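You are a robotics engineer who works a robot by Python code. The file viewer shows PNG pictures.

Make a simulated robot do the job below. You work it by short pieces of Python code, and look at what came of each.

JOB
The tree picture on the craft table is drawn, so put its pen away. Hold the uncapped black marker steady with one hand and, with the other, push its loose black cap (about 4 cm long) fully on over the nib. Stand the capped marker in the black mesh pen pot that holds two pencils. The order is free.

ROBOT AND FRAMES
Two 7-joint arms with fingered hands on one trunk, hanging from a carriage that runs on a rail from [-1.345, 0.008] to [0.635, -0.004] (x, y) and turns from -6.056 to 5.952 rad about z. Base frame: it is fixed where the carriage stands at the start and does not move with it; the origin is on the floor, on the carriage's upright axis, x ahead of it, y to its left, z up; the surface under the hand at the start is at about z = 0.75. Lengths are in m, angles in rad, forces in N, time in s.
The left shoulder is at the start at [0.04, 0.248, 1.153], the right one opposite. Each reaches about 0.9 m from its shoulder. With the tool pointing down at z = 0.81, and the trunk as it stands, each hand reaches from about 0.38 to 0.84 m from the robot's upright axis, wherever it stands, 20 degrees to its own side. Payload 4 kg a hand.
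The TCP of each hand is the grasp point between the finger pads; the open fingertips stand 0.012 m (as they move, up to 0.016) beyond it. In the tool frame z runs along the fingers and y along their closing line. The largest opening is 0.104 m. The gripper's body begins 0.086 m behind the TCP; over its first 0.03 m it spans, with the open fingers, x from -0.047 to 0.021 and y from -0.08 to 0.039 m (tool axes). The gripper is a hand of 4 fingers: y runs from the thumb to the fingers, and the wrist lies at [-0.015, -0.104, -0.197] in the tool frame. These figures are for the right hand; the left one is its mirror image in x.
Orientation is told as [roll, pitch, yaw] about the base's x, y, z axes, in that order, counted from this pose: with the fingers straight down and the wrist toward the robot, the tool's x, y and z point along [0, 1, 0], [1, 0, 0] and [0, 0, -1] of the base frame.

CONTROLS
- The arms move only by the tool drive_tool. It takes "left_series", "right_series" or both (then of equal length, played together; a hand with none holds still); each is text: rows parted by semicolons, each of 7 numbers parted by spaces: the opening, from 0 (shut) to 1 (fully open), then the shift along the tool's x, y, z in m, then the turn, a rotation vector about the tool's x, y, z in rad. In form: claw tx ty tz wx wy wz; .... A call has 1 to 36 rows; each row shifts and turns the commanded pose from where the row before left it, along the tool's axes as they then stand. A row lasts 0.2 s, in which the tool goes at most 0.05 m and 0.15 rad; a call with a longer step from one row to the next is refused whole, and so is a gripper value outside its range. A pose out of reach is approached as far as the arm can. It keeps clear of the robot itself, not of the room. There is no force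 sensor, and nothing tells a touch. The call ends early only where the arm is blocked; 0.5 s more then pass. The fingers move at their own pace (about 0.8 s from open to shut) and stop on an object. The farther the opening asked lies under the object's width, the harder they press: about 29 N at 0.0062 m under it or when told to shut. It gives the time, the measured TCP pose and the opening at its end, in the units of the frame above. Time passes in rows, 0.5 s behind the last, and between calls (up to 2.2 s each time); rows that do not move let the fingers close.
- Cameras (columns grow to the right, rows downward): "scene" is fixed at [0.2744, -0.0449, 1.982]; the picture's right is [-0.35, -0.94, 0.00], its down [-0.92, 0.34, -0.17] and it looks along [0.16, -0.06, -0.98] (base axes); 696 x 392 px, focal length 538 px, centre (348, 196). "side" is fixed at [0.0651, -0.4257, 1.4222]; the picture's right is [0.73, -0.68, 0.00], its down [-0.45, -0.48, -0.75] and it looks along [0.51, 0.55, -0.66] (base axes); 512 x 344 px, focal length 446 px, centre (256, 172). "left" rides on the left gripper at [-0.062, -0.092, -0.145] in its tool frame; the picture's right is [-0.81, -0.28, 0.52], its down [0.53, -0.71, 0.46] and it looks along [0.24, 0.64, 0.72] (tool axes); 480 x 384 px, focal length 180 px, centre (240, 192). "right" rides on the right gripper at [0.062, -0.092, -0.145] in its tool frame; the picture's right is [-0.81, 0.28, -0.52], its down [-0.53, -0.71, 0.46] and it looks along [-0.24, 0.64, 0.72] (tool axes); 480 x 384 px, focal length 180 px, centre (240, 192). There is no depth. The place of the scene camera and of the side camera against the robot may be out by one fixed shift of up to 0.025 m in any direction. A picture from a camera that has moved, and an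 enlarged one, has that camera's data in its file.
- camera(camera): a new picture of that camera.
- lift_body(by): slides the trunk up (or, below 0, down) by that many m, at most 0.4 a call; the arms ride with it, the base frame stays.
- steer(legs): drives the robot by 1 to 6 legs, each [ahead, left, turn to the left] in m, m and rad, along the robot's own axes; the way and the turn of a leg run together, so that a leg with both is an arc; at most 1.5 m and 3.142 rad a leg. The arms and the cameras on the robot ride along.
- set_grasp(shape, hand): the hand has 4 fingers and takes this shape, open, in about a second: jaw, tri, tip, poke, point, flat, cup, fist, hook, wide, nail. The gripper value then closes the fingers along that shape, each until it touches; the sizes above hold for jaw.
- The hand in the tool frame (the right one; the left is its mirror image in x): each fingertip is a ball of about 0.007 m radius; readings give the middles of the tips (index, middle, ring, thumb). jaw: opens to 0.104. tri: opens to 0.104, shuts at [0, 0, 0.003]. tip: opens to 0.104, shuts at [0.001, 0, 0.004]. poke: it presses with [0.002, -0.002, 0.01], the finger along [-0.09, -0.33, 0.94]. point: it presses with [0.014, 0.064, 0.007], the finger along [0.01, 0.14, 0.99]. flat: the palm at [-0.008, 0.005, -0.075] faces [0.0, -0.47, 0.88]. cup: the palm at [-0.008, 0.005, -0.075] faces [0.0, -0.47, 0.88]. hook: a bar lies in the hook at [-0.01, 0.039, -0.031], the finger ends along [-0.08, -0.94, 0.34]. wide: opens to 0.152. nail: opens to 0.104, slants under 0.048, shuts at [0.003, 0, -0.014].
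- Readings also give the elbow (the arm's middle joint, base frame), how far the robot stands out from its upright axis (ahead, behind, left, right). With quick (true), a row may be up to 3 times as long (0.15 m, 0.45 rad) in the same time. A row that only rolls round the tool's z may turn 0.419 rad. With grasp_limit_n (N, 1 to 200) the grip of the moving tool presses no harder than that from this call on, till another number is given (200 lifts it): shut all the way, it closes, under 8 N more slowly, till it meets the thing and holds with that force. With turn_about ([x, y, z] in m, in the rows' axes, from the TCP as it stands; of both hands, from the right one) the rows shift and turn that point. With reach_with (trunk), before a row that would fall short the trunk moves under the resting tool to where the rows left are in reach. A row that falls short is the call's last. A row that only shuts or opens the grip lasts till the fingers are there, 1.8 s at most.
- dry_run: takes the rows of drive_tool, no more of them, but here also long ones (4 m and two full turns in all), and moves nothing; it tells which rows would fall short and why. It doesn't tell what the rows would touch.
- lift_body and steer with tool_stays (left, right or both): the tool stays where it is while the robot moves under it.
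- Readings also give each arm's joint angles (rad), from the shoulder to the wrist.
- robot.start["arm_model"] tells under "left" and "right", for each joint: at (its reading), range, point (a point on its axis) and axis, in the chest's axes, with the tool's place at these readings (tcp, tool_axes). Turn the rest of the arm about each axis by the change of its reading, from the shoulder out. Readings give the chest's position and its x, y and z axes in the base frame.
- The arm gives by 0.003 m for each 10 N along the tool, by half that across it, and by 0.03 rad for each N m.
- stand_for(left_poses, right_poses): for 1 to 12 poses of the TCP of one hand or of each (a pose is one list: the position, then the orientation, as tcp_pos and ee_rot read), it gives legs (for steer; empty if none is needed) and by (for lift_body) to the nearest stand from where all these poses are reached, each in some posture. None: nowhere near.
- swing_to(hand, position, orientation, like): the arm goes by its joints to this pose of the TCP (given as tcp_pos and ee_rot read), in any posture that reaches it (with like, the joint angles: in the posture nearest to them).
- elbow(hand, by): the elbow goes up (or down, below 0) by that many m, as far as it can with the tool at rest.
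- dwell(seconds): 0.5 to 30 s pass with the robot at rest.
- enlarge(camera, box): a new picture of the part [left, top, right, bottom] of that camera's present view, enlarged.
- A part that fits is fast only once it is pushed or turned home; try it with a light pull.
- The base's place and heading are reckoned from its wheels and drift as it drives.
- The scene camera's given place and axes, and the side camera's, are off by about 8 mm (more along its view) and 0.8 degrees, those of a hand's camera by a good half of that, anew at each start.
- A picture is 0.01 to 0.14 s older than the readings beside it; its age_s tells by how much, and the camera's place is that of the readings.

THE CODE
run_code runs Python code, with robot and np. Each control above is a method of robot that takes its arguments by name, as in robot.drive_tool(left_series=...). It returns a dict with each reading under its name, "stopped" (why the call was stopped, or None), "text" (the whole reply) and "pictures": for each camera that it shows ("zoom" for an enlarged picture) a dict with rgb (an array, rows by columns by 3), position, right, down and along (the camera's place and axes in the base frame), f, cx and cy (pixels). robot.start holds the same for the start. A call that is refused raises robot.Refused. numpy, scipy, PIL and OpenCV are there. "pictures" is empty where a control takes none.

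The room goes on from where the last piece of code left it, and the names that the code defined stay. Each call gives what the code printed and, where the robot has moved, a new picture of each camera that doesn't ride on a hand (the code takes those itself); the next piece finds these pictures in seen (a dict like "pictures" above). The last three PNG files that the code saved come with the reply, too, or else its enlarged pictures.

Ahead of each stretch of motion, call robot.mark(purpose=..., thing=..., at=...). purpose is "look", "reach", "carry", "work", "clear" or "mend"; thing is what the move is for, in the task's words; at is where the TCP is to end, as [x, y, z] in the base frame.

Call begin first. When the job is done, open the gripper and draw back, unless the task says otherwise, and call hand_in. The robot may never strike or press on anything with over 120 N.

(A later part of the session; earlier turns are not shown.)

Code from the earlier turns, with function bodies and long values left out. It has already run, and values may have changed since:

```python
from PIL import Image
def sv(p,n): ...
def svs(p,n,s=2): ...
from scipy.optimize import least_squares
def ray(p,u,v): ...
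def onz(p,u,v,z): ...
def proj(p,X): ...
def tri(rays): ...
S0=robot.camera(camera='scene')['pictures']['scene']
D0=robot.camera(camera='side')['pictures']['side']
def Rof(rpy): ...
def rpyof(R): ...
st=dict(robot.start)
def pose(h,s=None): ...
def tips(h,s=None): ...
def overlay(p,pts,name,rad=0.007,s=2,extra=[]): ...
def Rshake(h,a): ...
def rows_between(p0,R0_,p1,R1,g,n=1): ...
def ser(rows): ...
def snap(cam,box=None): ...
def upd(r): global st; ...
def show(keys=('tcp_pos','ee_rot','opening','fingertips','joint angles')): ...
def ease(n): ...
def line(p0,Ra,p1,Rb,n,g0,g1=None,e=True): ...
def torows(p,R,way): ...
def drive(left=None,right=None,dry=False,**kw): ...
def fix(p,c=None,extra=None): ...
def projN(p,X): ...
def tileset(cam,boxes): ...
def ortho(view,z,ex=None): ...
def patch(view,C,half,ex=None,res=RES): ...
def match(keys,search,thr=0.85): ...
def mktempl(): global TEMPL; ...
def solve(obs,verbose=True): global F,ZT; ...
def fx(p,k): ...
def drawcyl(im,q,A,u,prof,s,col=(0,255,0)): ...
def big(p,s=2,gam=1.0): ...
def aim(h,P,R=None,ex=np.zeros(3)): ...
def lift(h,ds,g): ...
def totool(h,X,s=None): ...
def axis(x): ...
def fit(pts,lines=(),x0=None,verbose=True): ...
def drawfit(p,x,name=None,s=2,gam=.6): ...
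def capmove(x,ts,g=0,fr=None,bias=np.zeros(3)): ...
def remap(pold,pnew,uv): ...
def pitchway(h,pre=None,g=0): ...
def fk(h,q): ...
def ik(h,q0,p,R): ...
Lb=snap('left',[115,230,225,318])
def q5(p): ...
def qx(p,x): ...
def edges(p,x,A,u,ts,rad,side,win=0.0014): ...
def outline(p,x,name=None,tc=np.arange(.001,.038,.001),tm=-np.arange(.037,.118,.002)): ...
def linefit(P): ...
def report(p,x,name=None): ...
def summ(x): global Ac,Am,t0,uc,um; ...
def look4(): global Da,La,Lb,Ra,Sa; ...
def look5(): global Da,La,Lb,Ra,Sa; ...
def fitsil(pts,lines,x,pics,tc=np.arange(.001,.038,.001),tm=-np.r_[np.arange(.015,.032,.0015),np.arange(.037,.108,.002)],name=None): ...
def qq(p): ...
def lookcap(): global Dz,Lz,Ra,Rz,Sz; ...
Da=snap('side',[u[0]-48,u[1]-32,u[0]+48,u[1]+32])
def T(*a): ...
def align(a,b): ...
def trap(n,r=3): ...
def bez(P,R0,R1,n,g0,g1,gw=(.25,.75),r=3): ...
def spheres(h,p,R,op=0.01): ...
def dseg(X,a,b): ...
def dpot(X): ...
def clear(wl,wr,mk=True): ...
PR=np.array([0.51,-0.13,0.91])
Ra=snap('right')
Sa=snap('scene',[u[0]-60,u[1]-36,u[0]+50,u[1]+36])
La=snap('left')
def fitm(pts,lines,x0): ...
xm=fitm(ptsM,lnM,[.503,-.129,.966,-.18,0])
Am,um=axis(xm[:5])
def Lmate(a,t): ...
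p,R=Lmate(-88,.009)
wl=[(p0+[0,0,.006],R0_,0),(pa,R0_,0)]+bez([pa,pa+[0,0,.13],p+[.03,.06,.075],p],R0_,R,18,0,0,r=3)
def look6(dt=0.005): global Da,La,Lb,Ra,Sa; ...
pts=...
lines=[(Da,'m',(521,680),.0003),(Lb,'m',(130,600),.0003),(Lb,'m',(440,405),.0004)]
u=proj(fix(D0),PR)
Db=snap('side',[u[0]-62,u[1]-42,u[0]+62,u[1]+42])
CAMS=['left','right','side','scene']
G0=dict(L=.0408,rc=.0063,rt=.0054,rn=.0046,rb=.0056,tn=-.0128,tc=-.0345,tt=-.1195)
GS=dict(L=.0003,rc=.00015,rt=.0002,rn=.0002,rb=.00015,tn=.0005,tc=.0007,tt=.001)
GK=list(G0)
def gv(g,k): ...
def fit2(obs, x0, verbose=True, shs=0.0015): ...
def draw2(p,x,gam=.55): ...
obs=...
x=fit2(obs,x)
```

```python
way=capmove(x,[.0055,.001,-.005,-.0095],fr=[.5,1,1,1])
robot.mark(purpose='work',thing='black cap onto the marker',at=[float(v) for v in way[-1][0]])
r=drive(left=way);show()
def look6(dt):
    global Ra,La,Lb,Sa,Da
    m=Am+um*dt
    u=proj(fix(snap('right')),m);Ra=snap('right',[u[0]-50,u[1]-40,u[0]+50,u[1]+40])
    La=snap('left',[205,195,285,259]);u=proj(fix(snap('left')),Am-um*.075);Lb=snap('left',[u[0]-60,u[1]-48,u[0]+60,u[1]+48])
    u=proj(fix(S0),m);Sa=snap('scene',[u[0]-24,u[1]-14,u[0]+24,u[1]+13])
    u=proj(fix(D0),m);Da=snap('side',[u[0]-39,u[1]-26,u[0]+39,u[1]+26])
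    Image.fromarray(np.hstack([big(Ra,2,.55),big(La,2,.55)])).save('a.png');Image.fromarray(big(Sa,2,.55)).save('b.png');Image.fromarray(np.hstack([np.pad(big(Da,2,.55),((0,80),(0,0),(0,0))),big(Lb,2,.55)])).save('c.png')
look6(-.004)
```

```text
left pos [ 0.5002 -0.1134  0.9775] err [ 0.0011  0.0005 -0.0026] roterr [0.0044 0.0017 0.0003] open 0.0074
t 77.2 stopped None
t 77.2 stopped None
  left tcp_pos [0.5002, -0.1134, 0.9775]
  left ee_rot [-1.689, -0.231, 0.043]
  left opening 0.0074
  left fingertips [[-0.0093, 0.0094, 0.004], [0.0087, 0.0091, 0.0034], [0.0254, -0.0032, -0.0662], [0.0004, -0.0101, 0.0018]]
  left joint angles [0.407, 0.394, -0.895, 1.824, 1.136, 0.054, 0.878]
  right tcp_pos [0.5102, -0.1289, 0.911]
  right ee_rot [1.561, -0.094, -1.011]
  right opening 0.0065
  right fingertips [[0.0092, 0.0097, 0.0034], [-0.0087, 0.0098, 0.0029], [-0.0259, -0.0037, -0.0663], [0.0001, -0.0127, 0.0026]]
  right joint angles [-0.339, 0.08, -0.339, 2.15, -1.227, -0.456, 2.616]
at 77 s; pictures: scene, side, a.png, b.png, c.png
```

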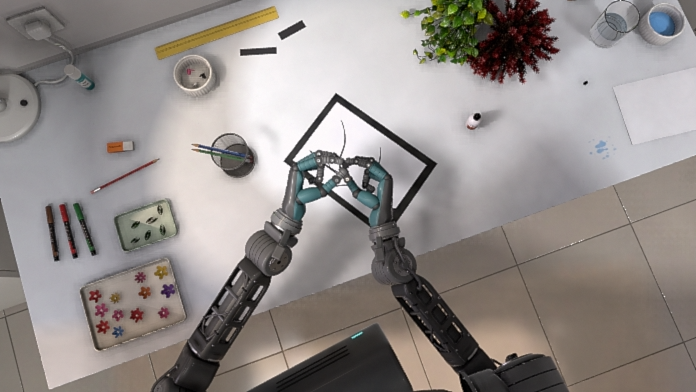

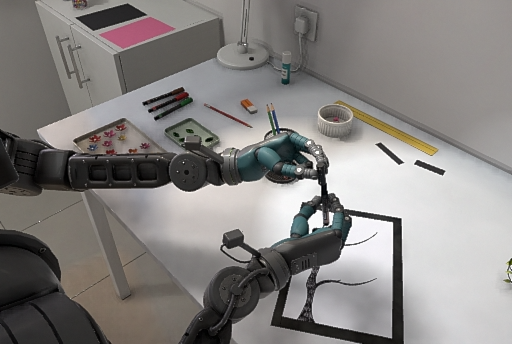

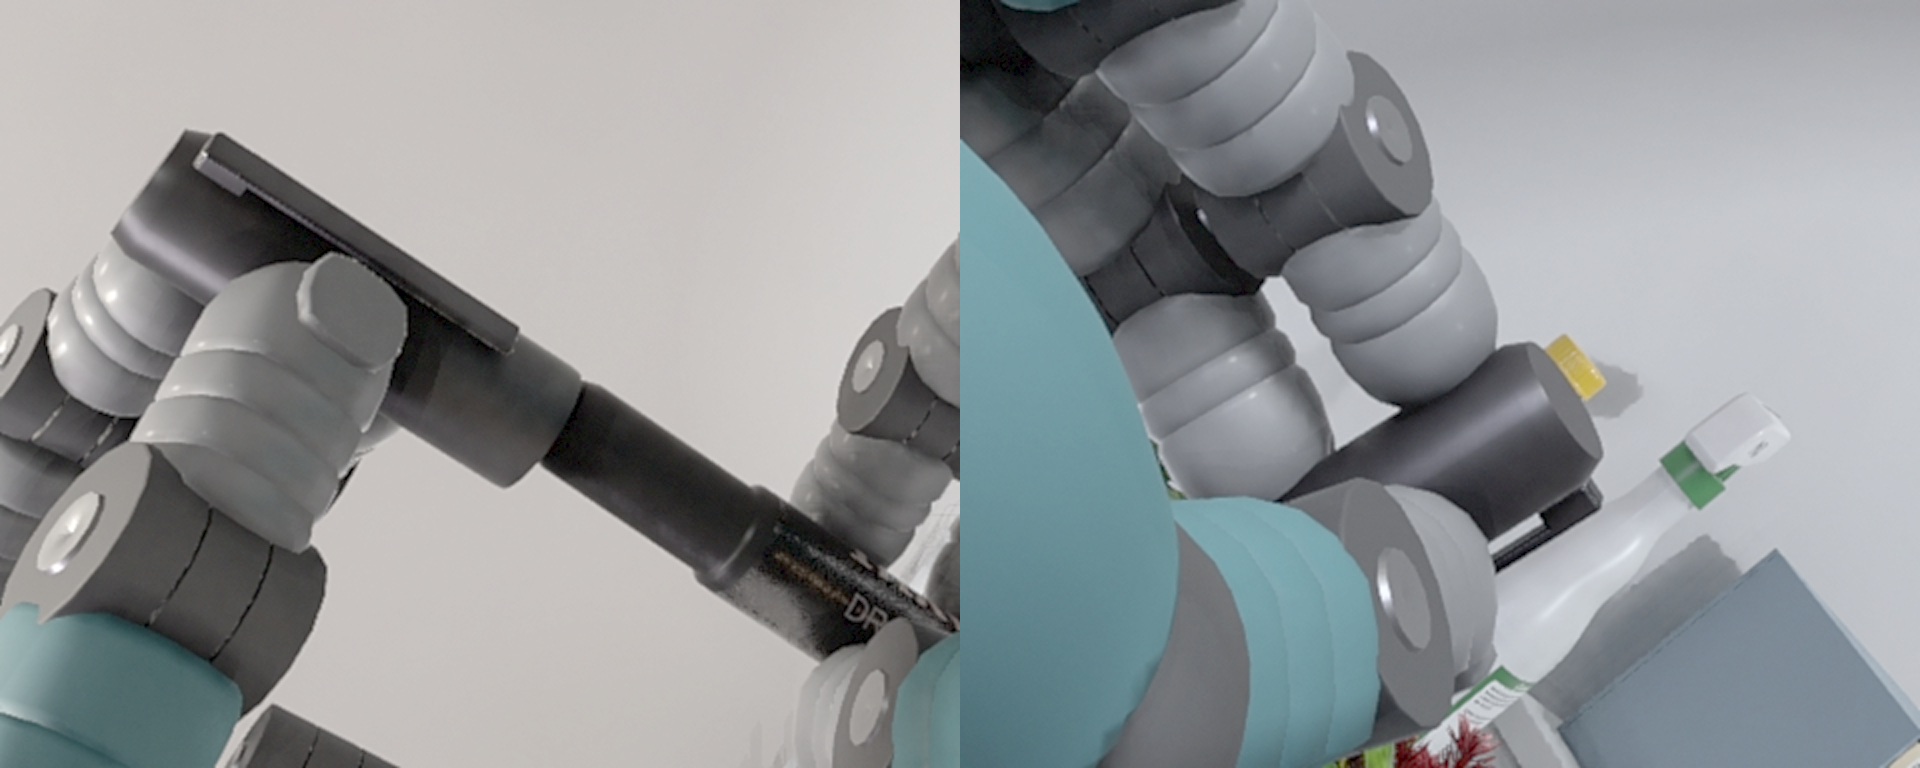

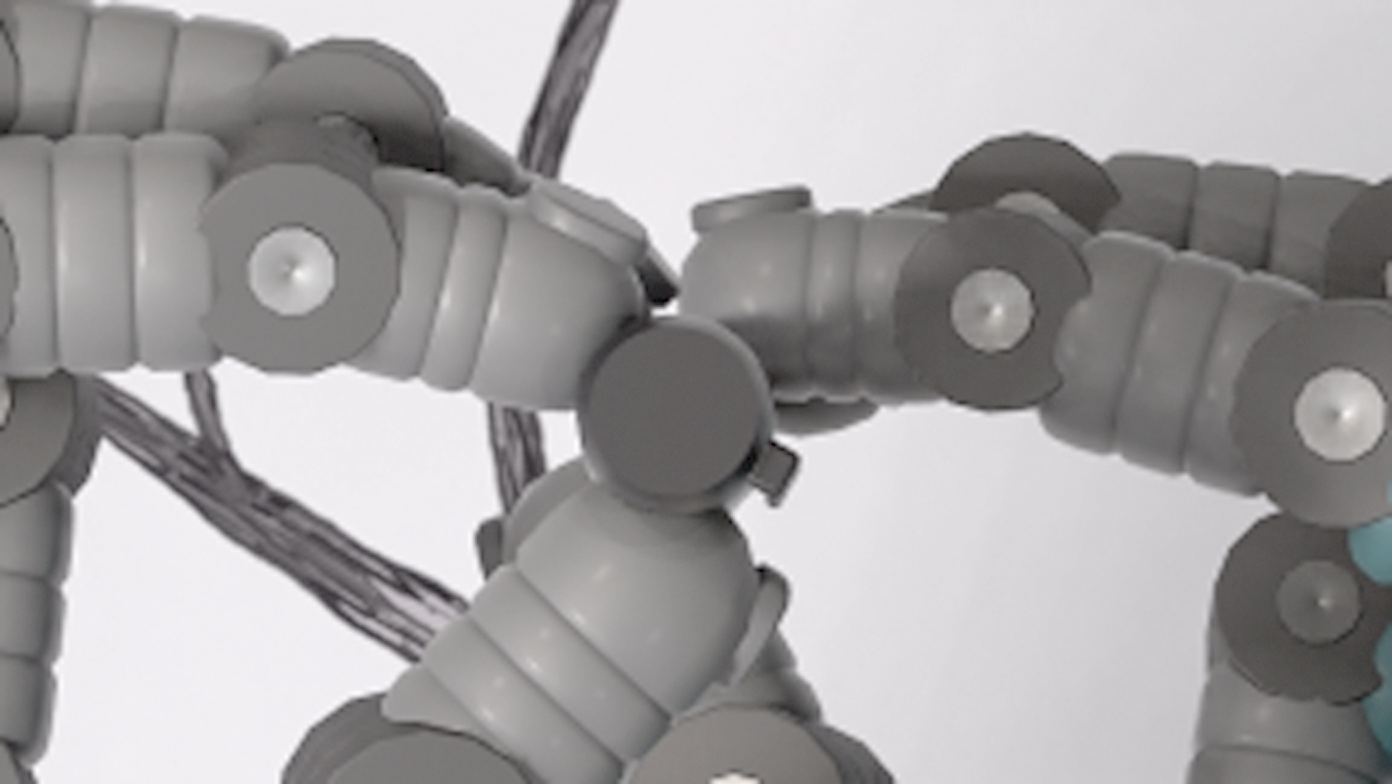

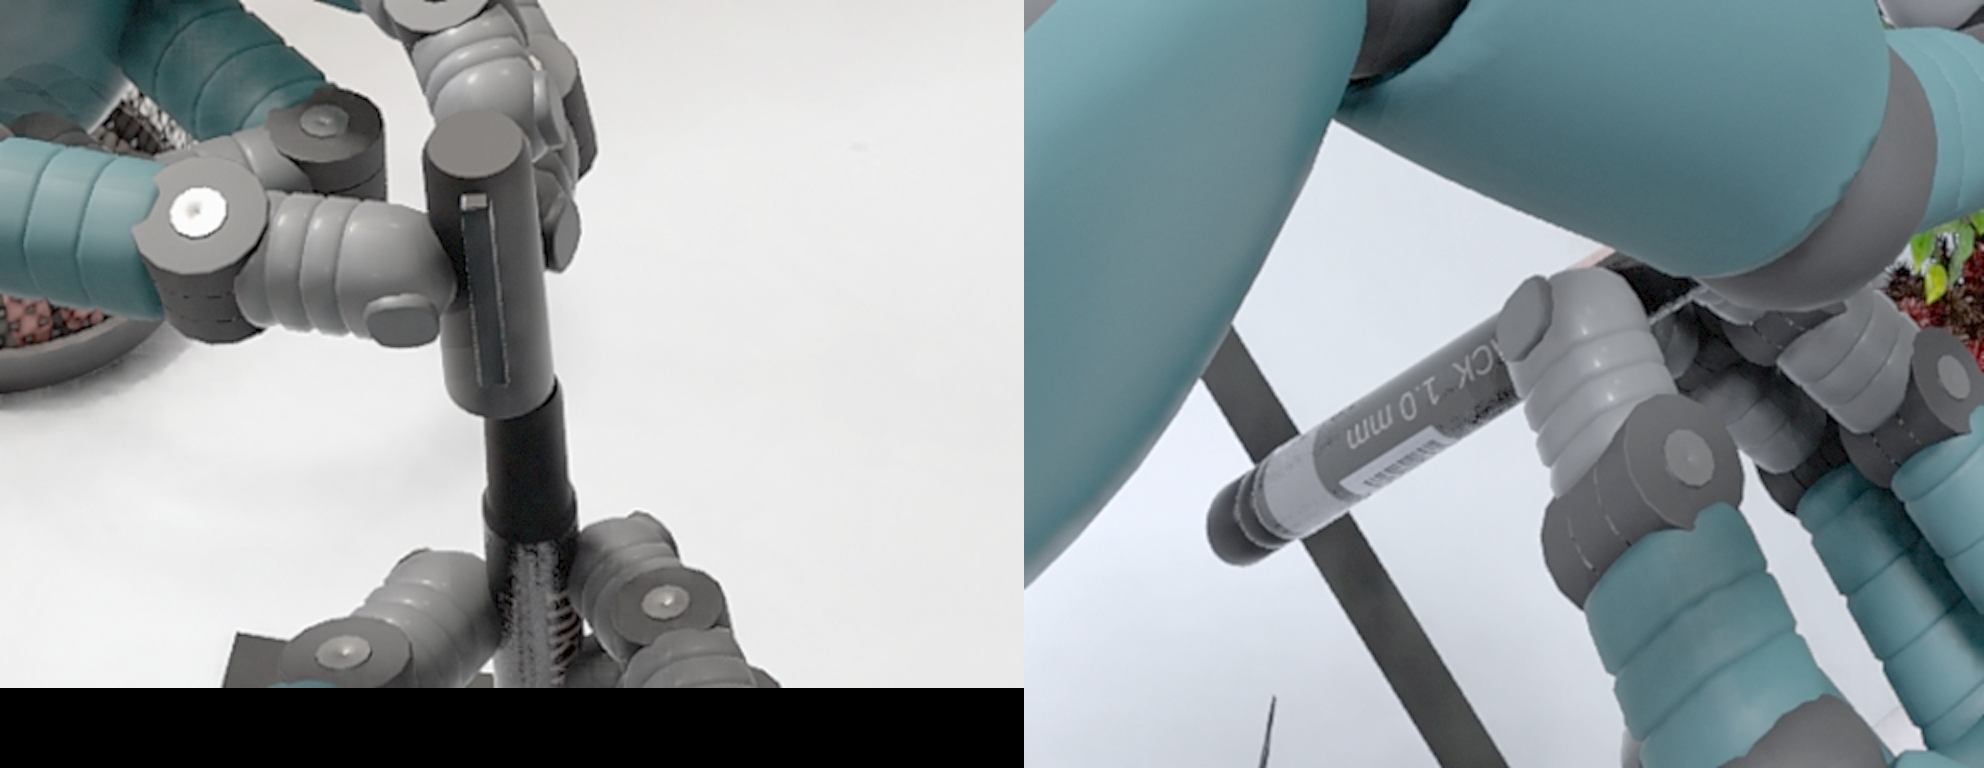

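```python
from scipy.ndimage import map_coordinates,gaussian_filter
def refine(p,uv,dirn,win=5,half=7):
    g=(p['rgb'].astype(float).mean(2)/255)**.8;d=np.array(dirn,float);d/=np.linalg.norm(d);n=np.array([-d[1],d[0]])
    s=np.arange(-win-2,win+2.01,.25);a=np.arange(-half,half+1)
    P=(np.array(uv)[None,None]+s[:,None,None]*n+a[None,:,None]*d)/2-.5
    pr=map_coordinates(g,[P[...,1],P[...,0]],order=3,mode='nearest').mean(1);gr=np.abs(np.gradient(gaussian_filter(pr,2)));gr[np.abs(s)>win]=0
    j=np.argmax(gr);w=gr[max(j-6,0):j+7]**2;o=(s[max(j-6,0):j+7]*w).sum()/w.sum();return tuple(np.array(uv)+o*n)
def rf(p,L,dirn): return [refine(p,uv,dirn) for uv in L]
dR=(393,252);dD=(.085,1)
obs=[('p',Ra,'c',0,(543,432),.00015),('s',Ra,'c','rc',rf(Ra,[(570,368),(535,344),(490,480),(450,456),(415,433)],dR),.0001),('p',Ra,'c','L',(150,181),.0003),
 ('s',Ra,'m','rn',rf(Ra,[(610,391),(675,435),(740,479),(565,477),(625,519),(685,560)],dR),.0001),('s',Ra,'m','rb',rf(Ra,[(778,495),(725,595),(770,626),(805,650)],dR),.00012),('p',Ra,'m','tc',(737,538),.0005),
 ('p',Da,'c','L',(475,145),.00015),('s',Da,'c','rc',rf(Da,[(426,190),(442,355),(545,290),(550,350)],dD),.00012),('a',Da,'c',0,'rc',[(500,418),(470,412),(535,408)],.0002),
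 ('s',Da,'m','rn',rf(Da,[(485,432),(487,475),(562,415),(567,470)],dD),.00012),('s',Da,'m','rb',rf(Da,[(484,520),(486,550),(576,508),(495,675)],dD),.00015),('a',Da,'m',-.0358,'rb',[(530,541)],.0005),
 ('p',Sa,'c','L',(674,409),.0001),('p',La,'c','L',(605,400),.0003),('s',La,'c','rc',rf(La,[(355,455),(400,428)],(1,-.62))[:1]+rf(La,[(555,527)],(1,-.62)),.0004),
 ('s',Lb,'m','rb',rf(Lb,[(240,457),(340,398),(440,343),(300,525),(380,479),(470,425)],(1,-.58)),.0002),('p',Lb,'m','tt',(207,530),.001)]
x0=x.copy();x0[:3]=Am-um*.0107;x0[3:5]=x0[8:10]
x=fit2(obs,x0);summ(x)
Image.fromarray(np.hstack([draw2(Ra,x),draw2(La,x)])).save('a.png');Image.fromarray(draw2(Sa,x)).save('b.png');Image.fromarray(np.hstack([draw2(Da,x),draw2(Lb,x)[:688]])).save('c.png')
print(x[10:22].round(4))
```

```text
res [ 0.1  0.3  0.6  0.3  0.3  0.2  0.1 -0.6 -0.  -1.4 -0.3  0.8 -0.8  0.2  0.6  0.4 -0.2 -0.3 -0.1  0.1 -0.1 -0.5  0.5 -0.7  0.4 -0.5  0.2  0.2  0.6 -0.4  0.4
  0.7 -0.2  1.  -0.4  0.2  1.   0.7  0.7 -0.  -0.   0.3 -0.2  0.2 -0.4  1.1  0.7 -1.8  0.8 -0.6 -0.1 -1.1  0.2 -0.3 -1.4 -0.5  1.3  1.   0.6 -0.3  0.3  0.
 -0.7  0.1 -0.2  0.1  1.4  0.   1.3  1.1  0.  -0.1 -0.8]
{'L': 0.04084, 'rc': 0.0065, 'rt': 0.0054, 'rn': 0.00486, 'rb': 0.00577, 'tn': -0.0128, 'tc': -0.03454, 'tt': -0.12029}
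+- [0.0002 0.0001 0.0006 0.0076 0.006 ]
depth -0.011376090269414371 offset [-0.0017  0.002  -0.0004] uc [-0.1835  0.06    0.9812] um [-0.1702  0.0367  0.9847] 1.5459284733493905
cap in left tool [ 0.0229 -0.0012  0.0045] [-0.018   0.0008  0.0065]
marker in right tool -0.035 [ 0.0203 -0.0012 -0.0012]
marker in right tool -0.08 [-0.0242  0.0001  0.0049]
[-0.0005 -0.0021 -0.0007  0.0019  0.0015  0.0009 -0.0004  0.0004  0.0001 -0.001   0.0002 -0.0002]
at 77 s; pictures: a.png, b.png, c.png
```

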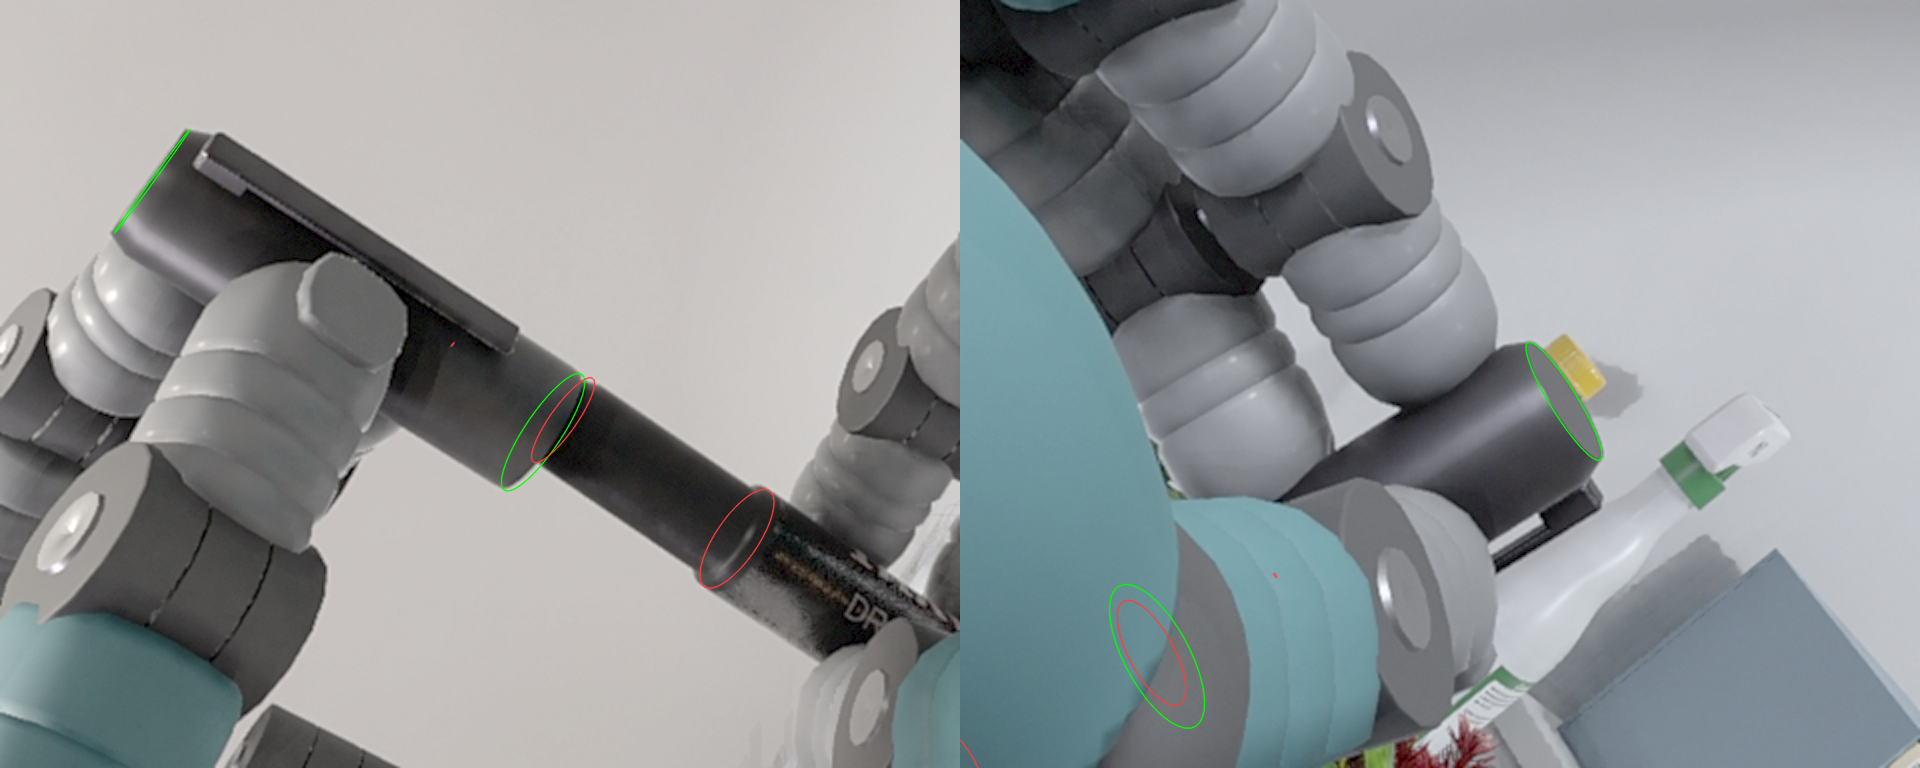

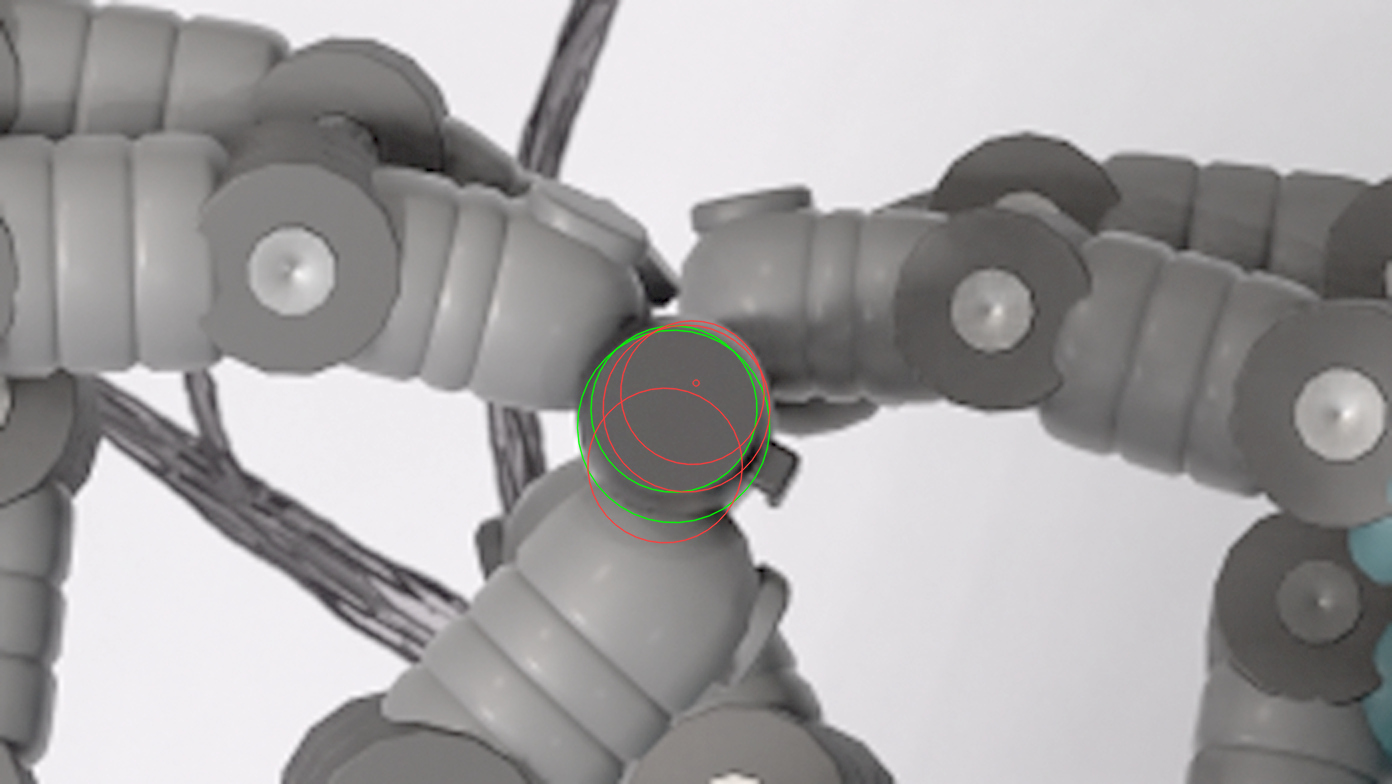

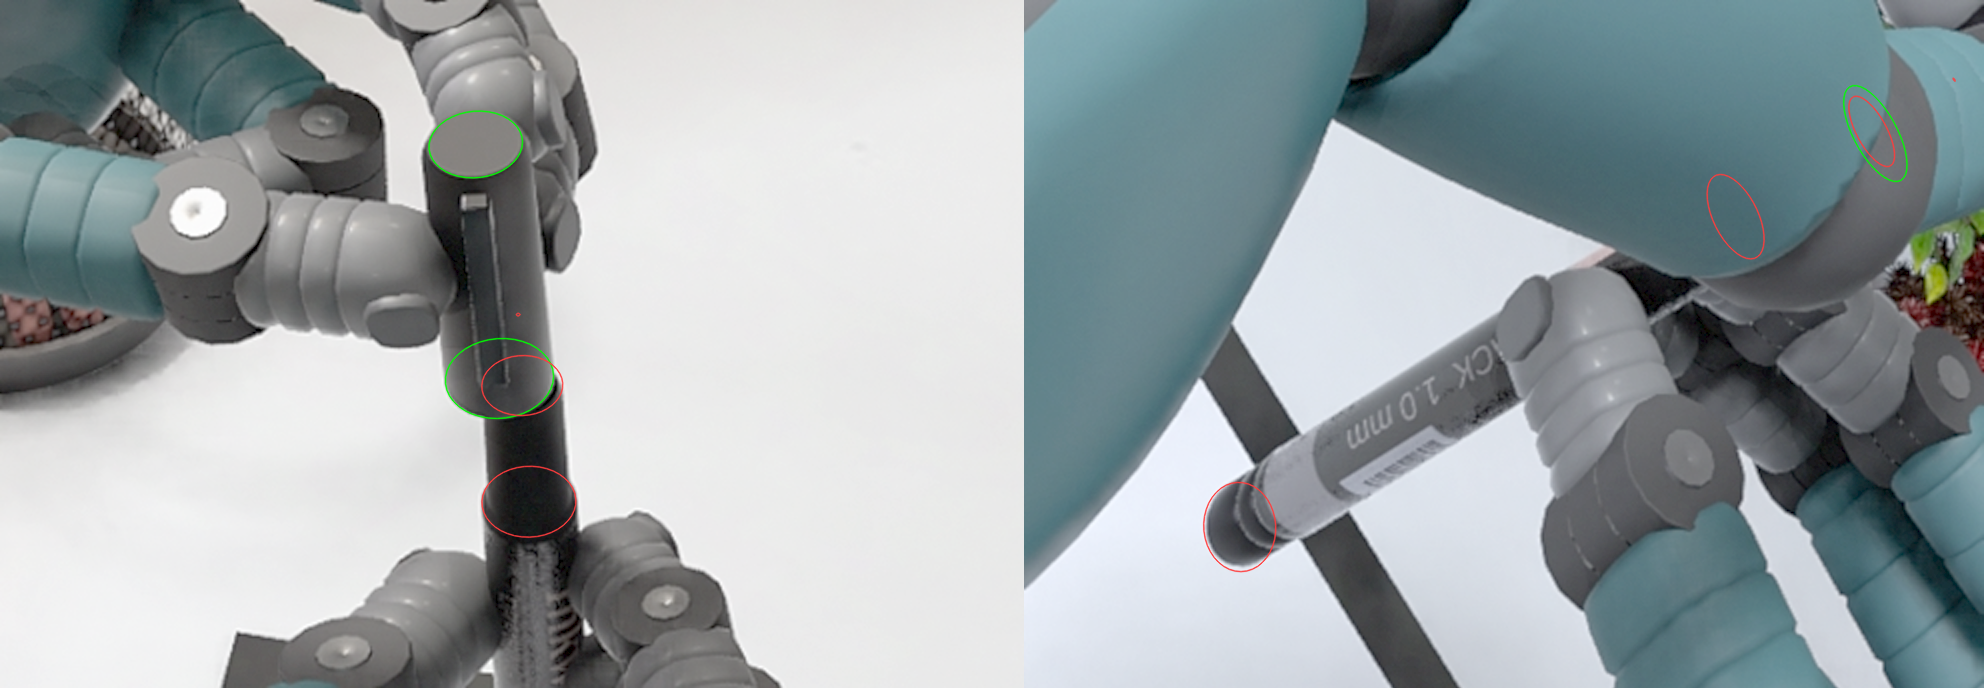

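```python
xprev=x.copy();stprev=dict(st)
way=capmove(x,[-.0108,-.0108],fr=[.6,1])
robot.mark(purpose='work',thing='black cap onto the marker',at=[float(v) for v in way[-1][0]])
r=drive(left=way);show()
look6(-.006)
```

```text
left pos [ 0.5032 -0.1152  0.9803] err [ 0.0022  0.0012 -0.001 ] roterr [ 0.0052  0.003  -0.0047] open 0.0074
t 77.9 stopped None
t 77.9 stopped None
  left tcp_pos [0.5032, -0.1152, 0.9803]
  left ee_rot [-1.664, -0.217, 0.036]
  left opening 0.0074
  left fingertips [[-0.0093, 0.0094, 0.004], [0.0087, 0.0091, 0.0034], [0.0254, -0.0032, -0.0662], [0.0004, -0.0101, 0.0018]]
  left joint angles [0.354, 0.34, -0.817, 1.834, 1.114, -0.045, 0.846]
  right tcp_pos [0.51, -0.1291, 0.911]
  right ee_rot [1.559, -0.093, -1.011]
  right opening 0.0062
  right fingertips [[0.0092, 0.0097, 0.0034], [-0.0087, 0.0098, 0.0029], [-0.0259, -0.0037, -0.0663], [0.0001, -0.0127, 0.0026]]
  right joint angles [-0.339, 0.082, -0.339, 2.15, -1.227, -0.456, 2.616]
at 78 s; pictures: scene, side, a.png, b.png, c.png
```

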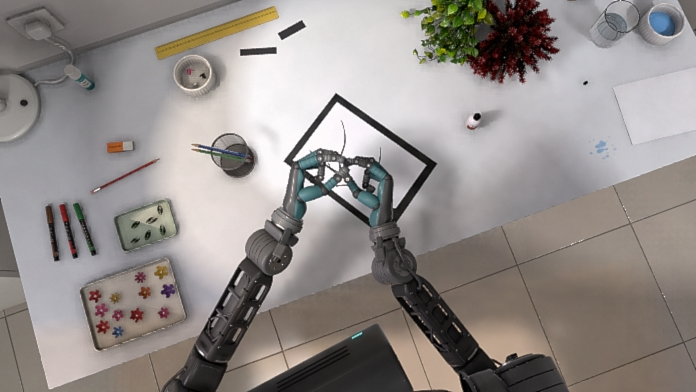

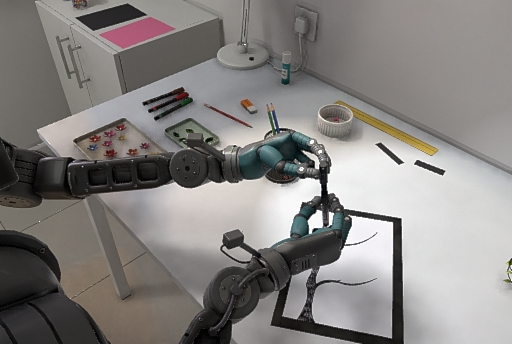

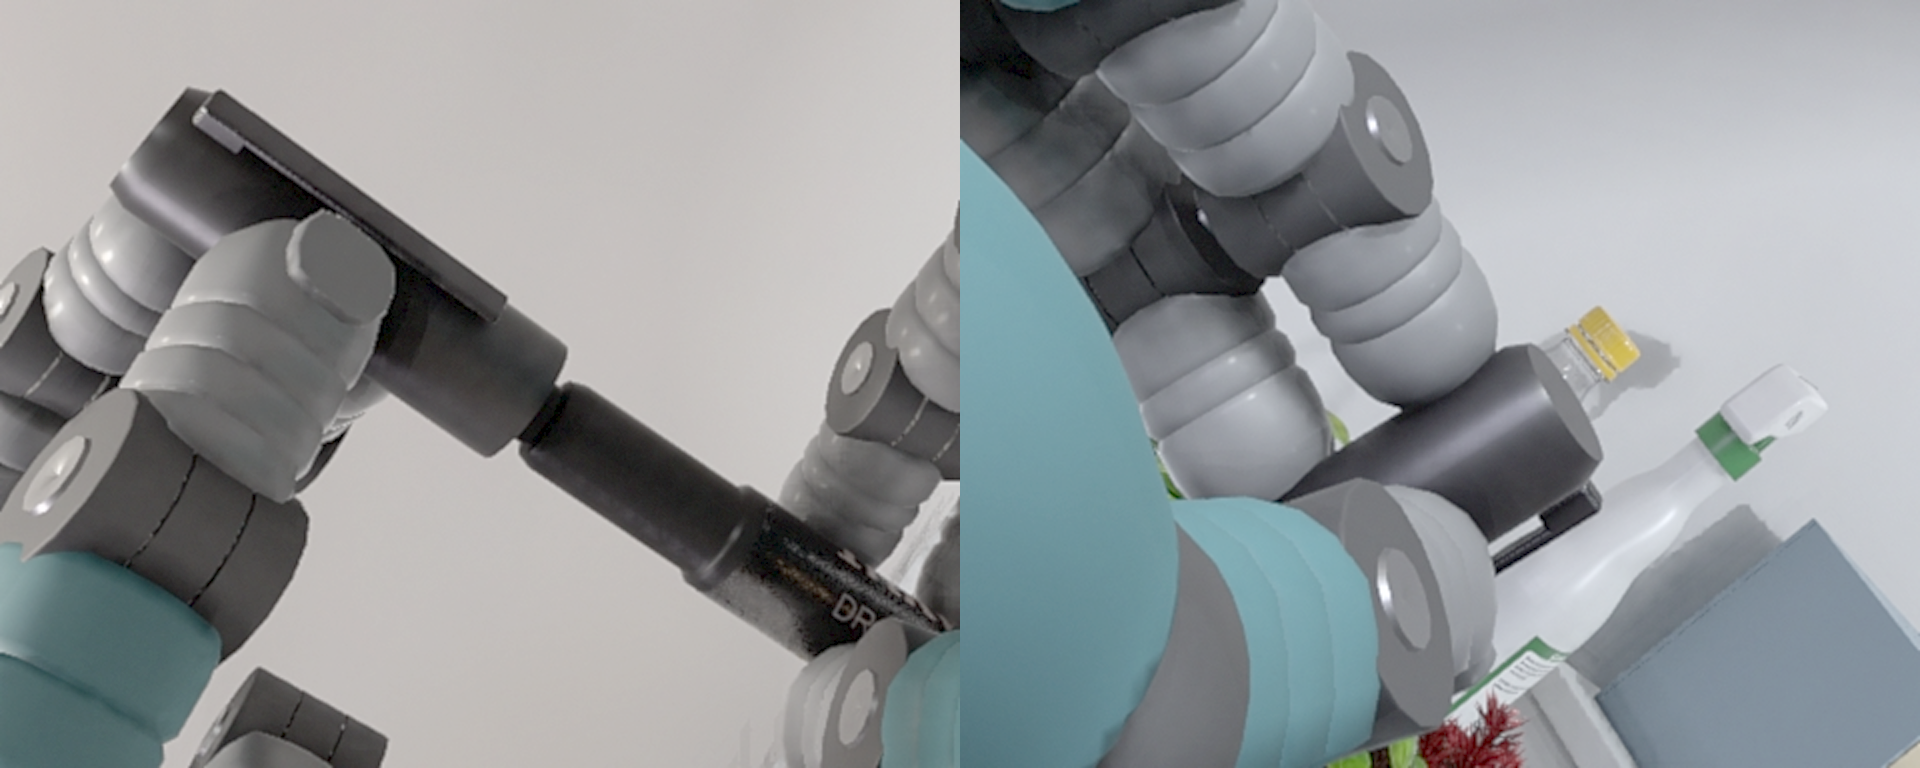

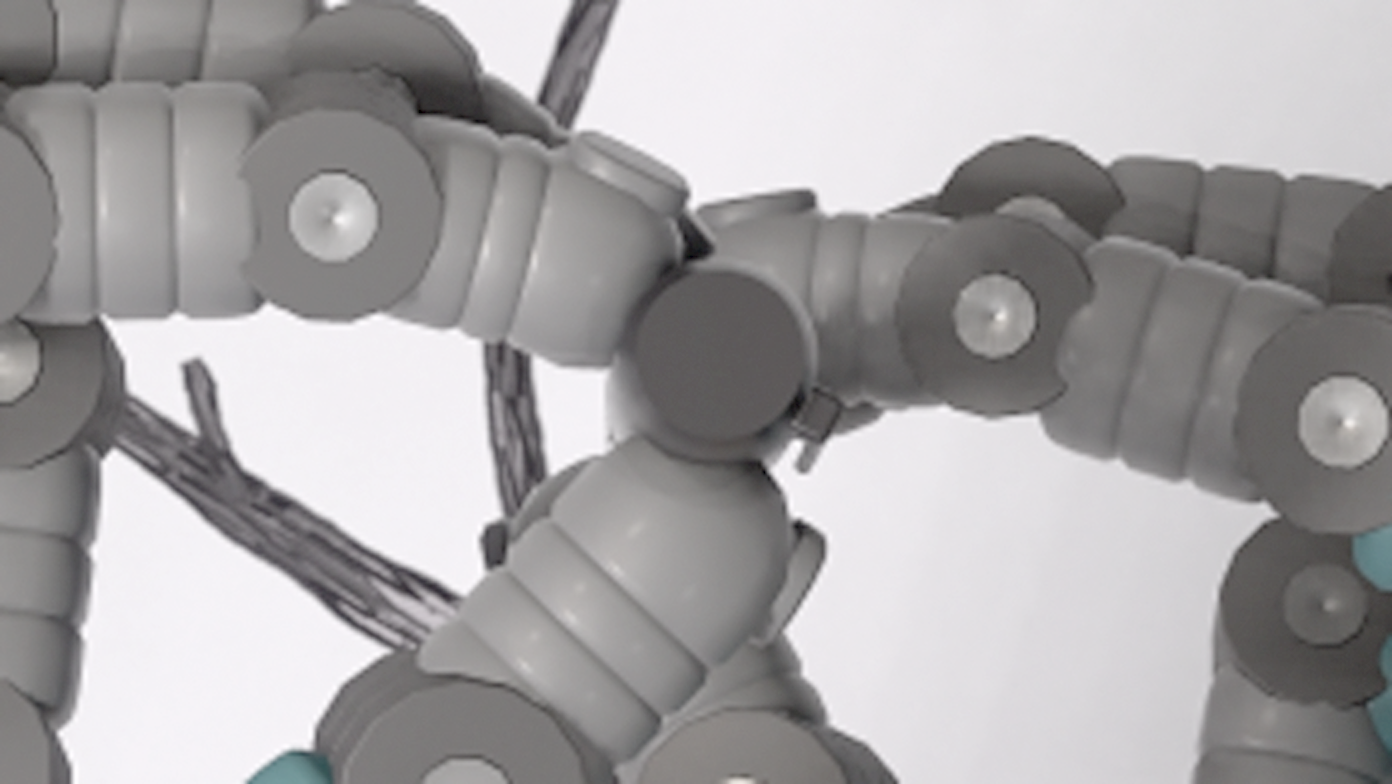

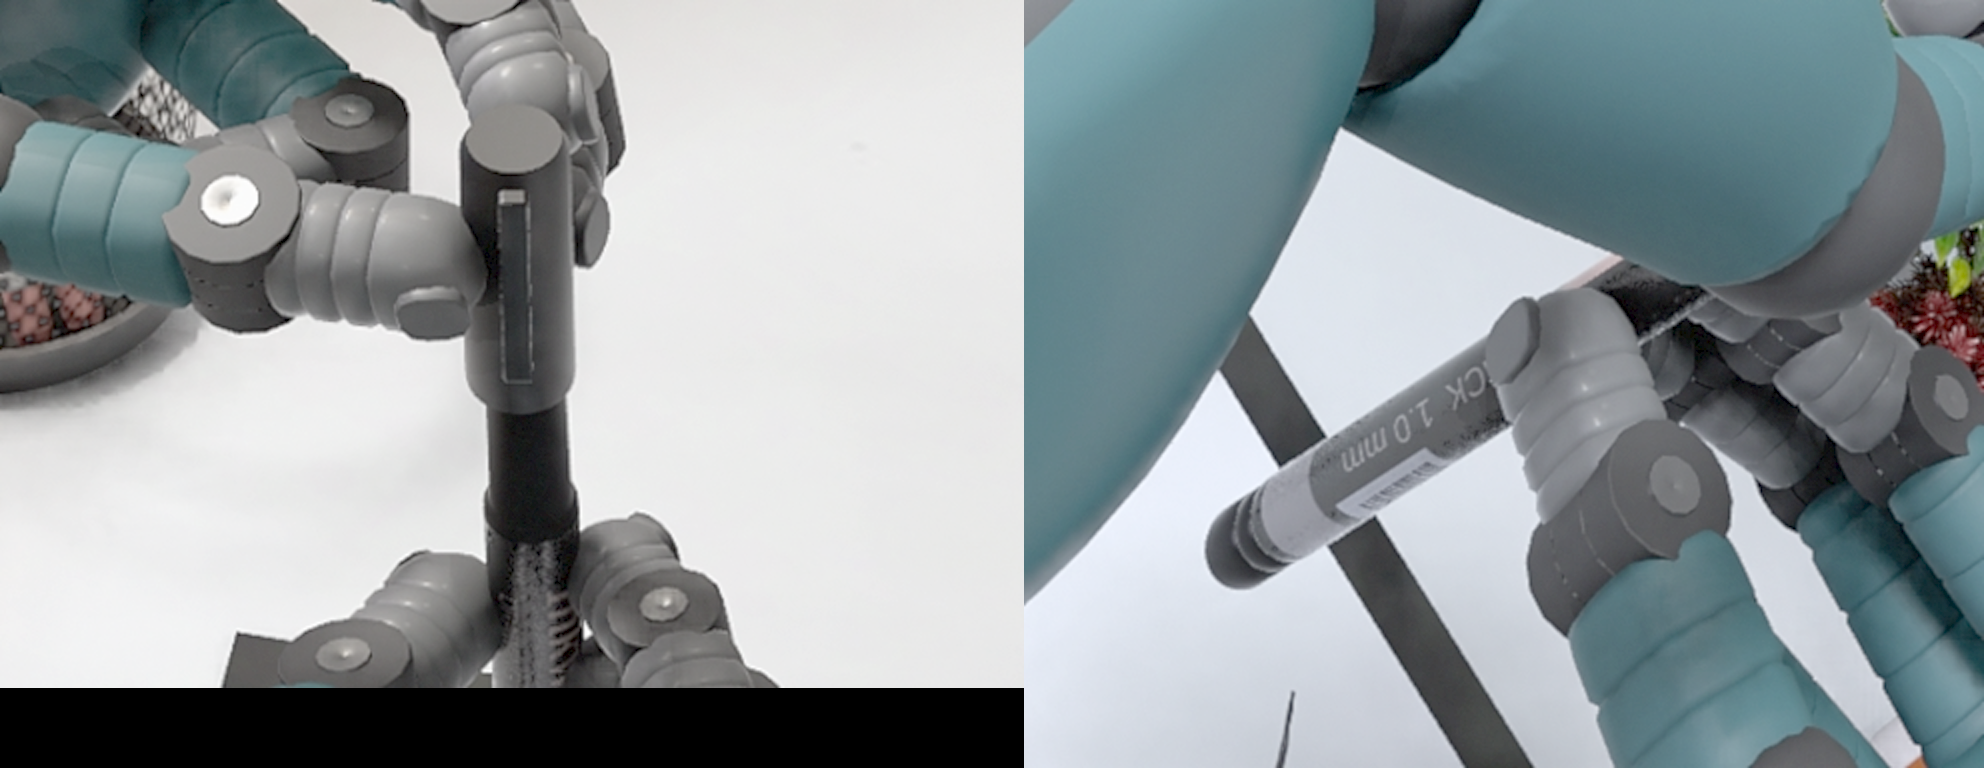

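```python
obs=[('p',Ra,'c',0,(528,403),.00015),('s',Ra,'c','rc',rf(Ra,[(555,340),(520,315),(472,447),(435,420),(395,391)],(378,266)),.0001),('p',Ra,'c','L',(150,137),.0003),('p',Ra,'m','tn',(550,419),.0004),
 ('s',Ra,'m','rn',rf(Ra,[(600,395),(660,436),(725,480),(545,478),(605,519),(670,561)],(378,253)),.0001),('s',Ra,'m','rb',rf(Ra,[(765,494),(710,594),(755,625),(795,651)],(378,253)),.00012),('p',Ra,'m','tc',(724,538),.0005),
 ('p',Da,'c','L',(514,138),.00015),('s',Da,'c','rc',rf(Da,[(462,185),(466,355),(574,290),(575,355)],(.025,1)),.00012),('a',Da,'c',0,'rc',[(521,413),(490,407),(555,405)],.0002),
 ('s',Da,'m','rn',rf(Da,[(487,430),(489,478),(567,420),(570,470)],(.05,1)),.00012),('s',Da,'m','rb',rf(Da,[(485,520),(487,550),(578,508),(495,675)],(.05,1)),.00015),('a',Da,'m',-.0358,'rb',[(532,542)],.0005),
 ('p',Sa,'c','L',(720,354),.0001),('a',Sa,'c',0,'rc',[(606,395),(612,428)],.0002),('p',La,'c','L',(605,401),.0003),('s',La,'c','rc',rf(La,[(355,455),(555,527)],(1,-.62)),.0004),
 ('s',Lb,'m','rb',rf(Lb,[(240,476),(340,414),(440,355),(300,546),(380,497),(470,441)],(1,-.61)),.0002),('p',Lb,'m','tt',(212,550),.001)]
x=fit2(obs,x);summ(x);print('prev marker',xprev[5:10],x[5:10],x[10:22].round(4))
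Image.fromarray(np.hstack([draw2(Ra,x),draw2(La,x)])).save('a.png');Image.fromarray(draw2(Sa,x)).save('b.png')
for k in('left_tcp_pos','left_ee_rot'): print(k,stprev[k],st[k])
```

```text
res [ 0.1  0.2  0.3  0.1  0.4  0.2 -0.4 -0.2 -0.2  0.2 -0.4 -0.9 -0.   0.7 -0.7 -0.1  0.6  0.3  0.2 -0.1  0.4  0.   0.  -0.6  0.2 -0.6  0.8 -0.4  0.7  0.4  0.
 -0.4 -0.2  1.1  0.1  0.5  0.3  0.5  0.6 -0.7  0.5 -0.1  0.  -0.2  0.3  0.3 -0.1  0.5 -0.3 -0.2 -0.1 -0.1 -0.4  0.2  0.2 -1.2  0.5 -0.2 -1.4 -0.2  1.   0.9
  0.4 -0.2  0.3 -0.1 -0.5  0.2 -0.1  0.3  1.5  0.   1.4  1.2  0.1 -0.  -0.9]
{'L': 0.04089, 'rc': 0.00653, 'rt': 0.0054, 'rn': 0.00487, 'rb': 0.00578, 'tn': -0.01275, 'tc': -0.03451, 'tt': -0.12036}
+- [0.0002 0.0001 0.0004 0.0065 0.0043]
depth -0.009768616330527023 offset [-0.001  -0.0003 -0.0002] uc [-0.153   0.0225  0.988 ] um [-0.1563  0.0425  0.9868] 1.1636052670657284
cap in left tool [ 0.0239 -0.0034  0.0054] [-0.0169 -0.0008  0.008 ]
marker in right tool -0.035 [ 0.0203 -0.0009 -0.0004]
marker in right tool -0.08 [-0.0243  0.0004  0.0051]
prev marker [ 0.5037 -0.124   0.9665 -0.1729  0.0373] [ 0.5044 -0.1241  0.9663 -0.1584  0.0431] [-0.0003 -0.002  -0.0002  0.0014  0.0013  0.0006 -0.0003  0.0005 -0.0002 -0.0008  0.0002 -0.0002]
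left_tcp_pos [0.5002, -0.1134, 0.9775] [0.5032, -0.1152, 0.9803]
left_ee_rot [-1.689, -0.231, 0.043] [-1.664, -0.217, 0.036]
at 78 s; pictures: a.png, b.png
```

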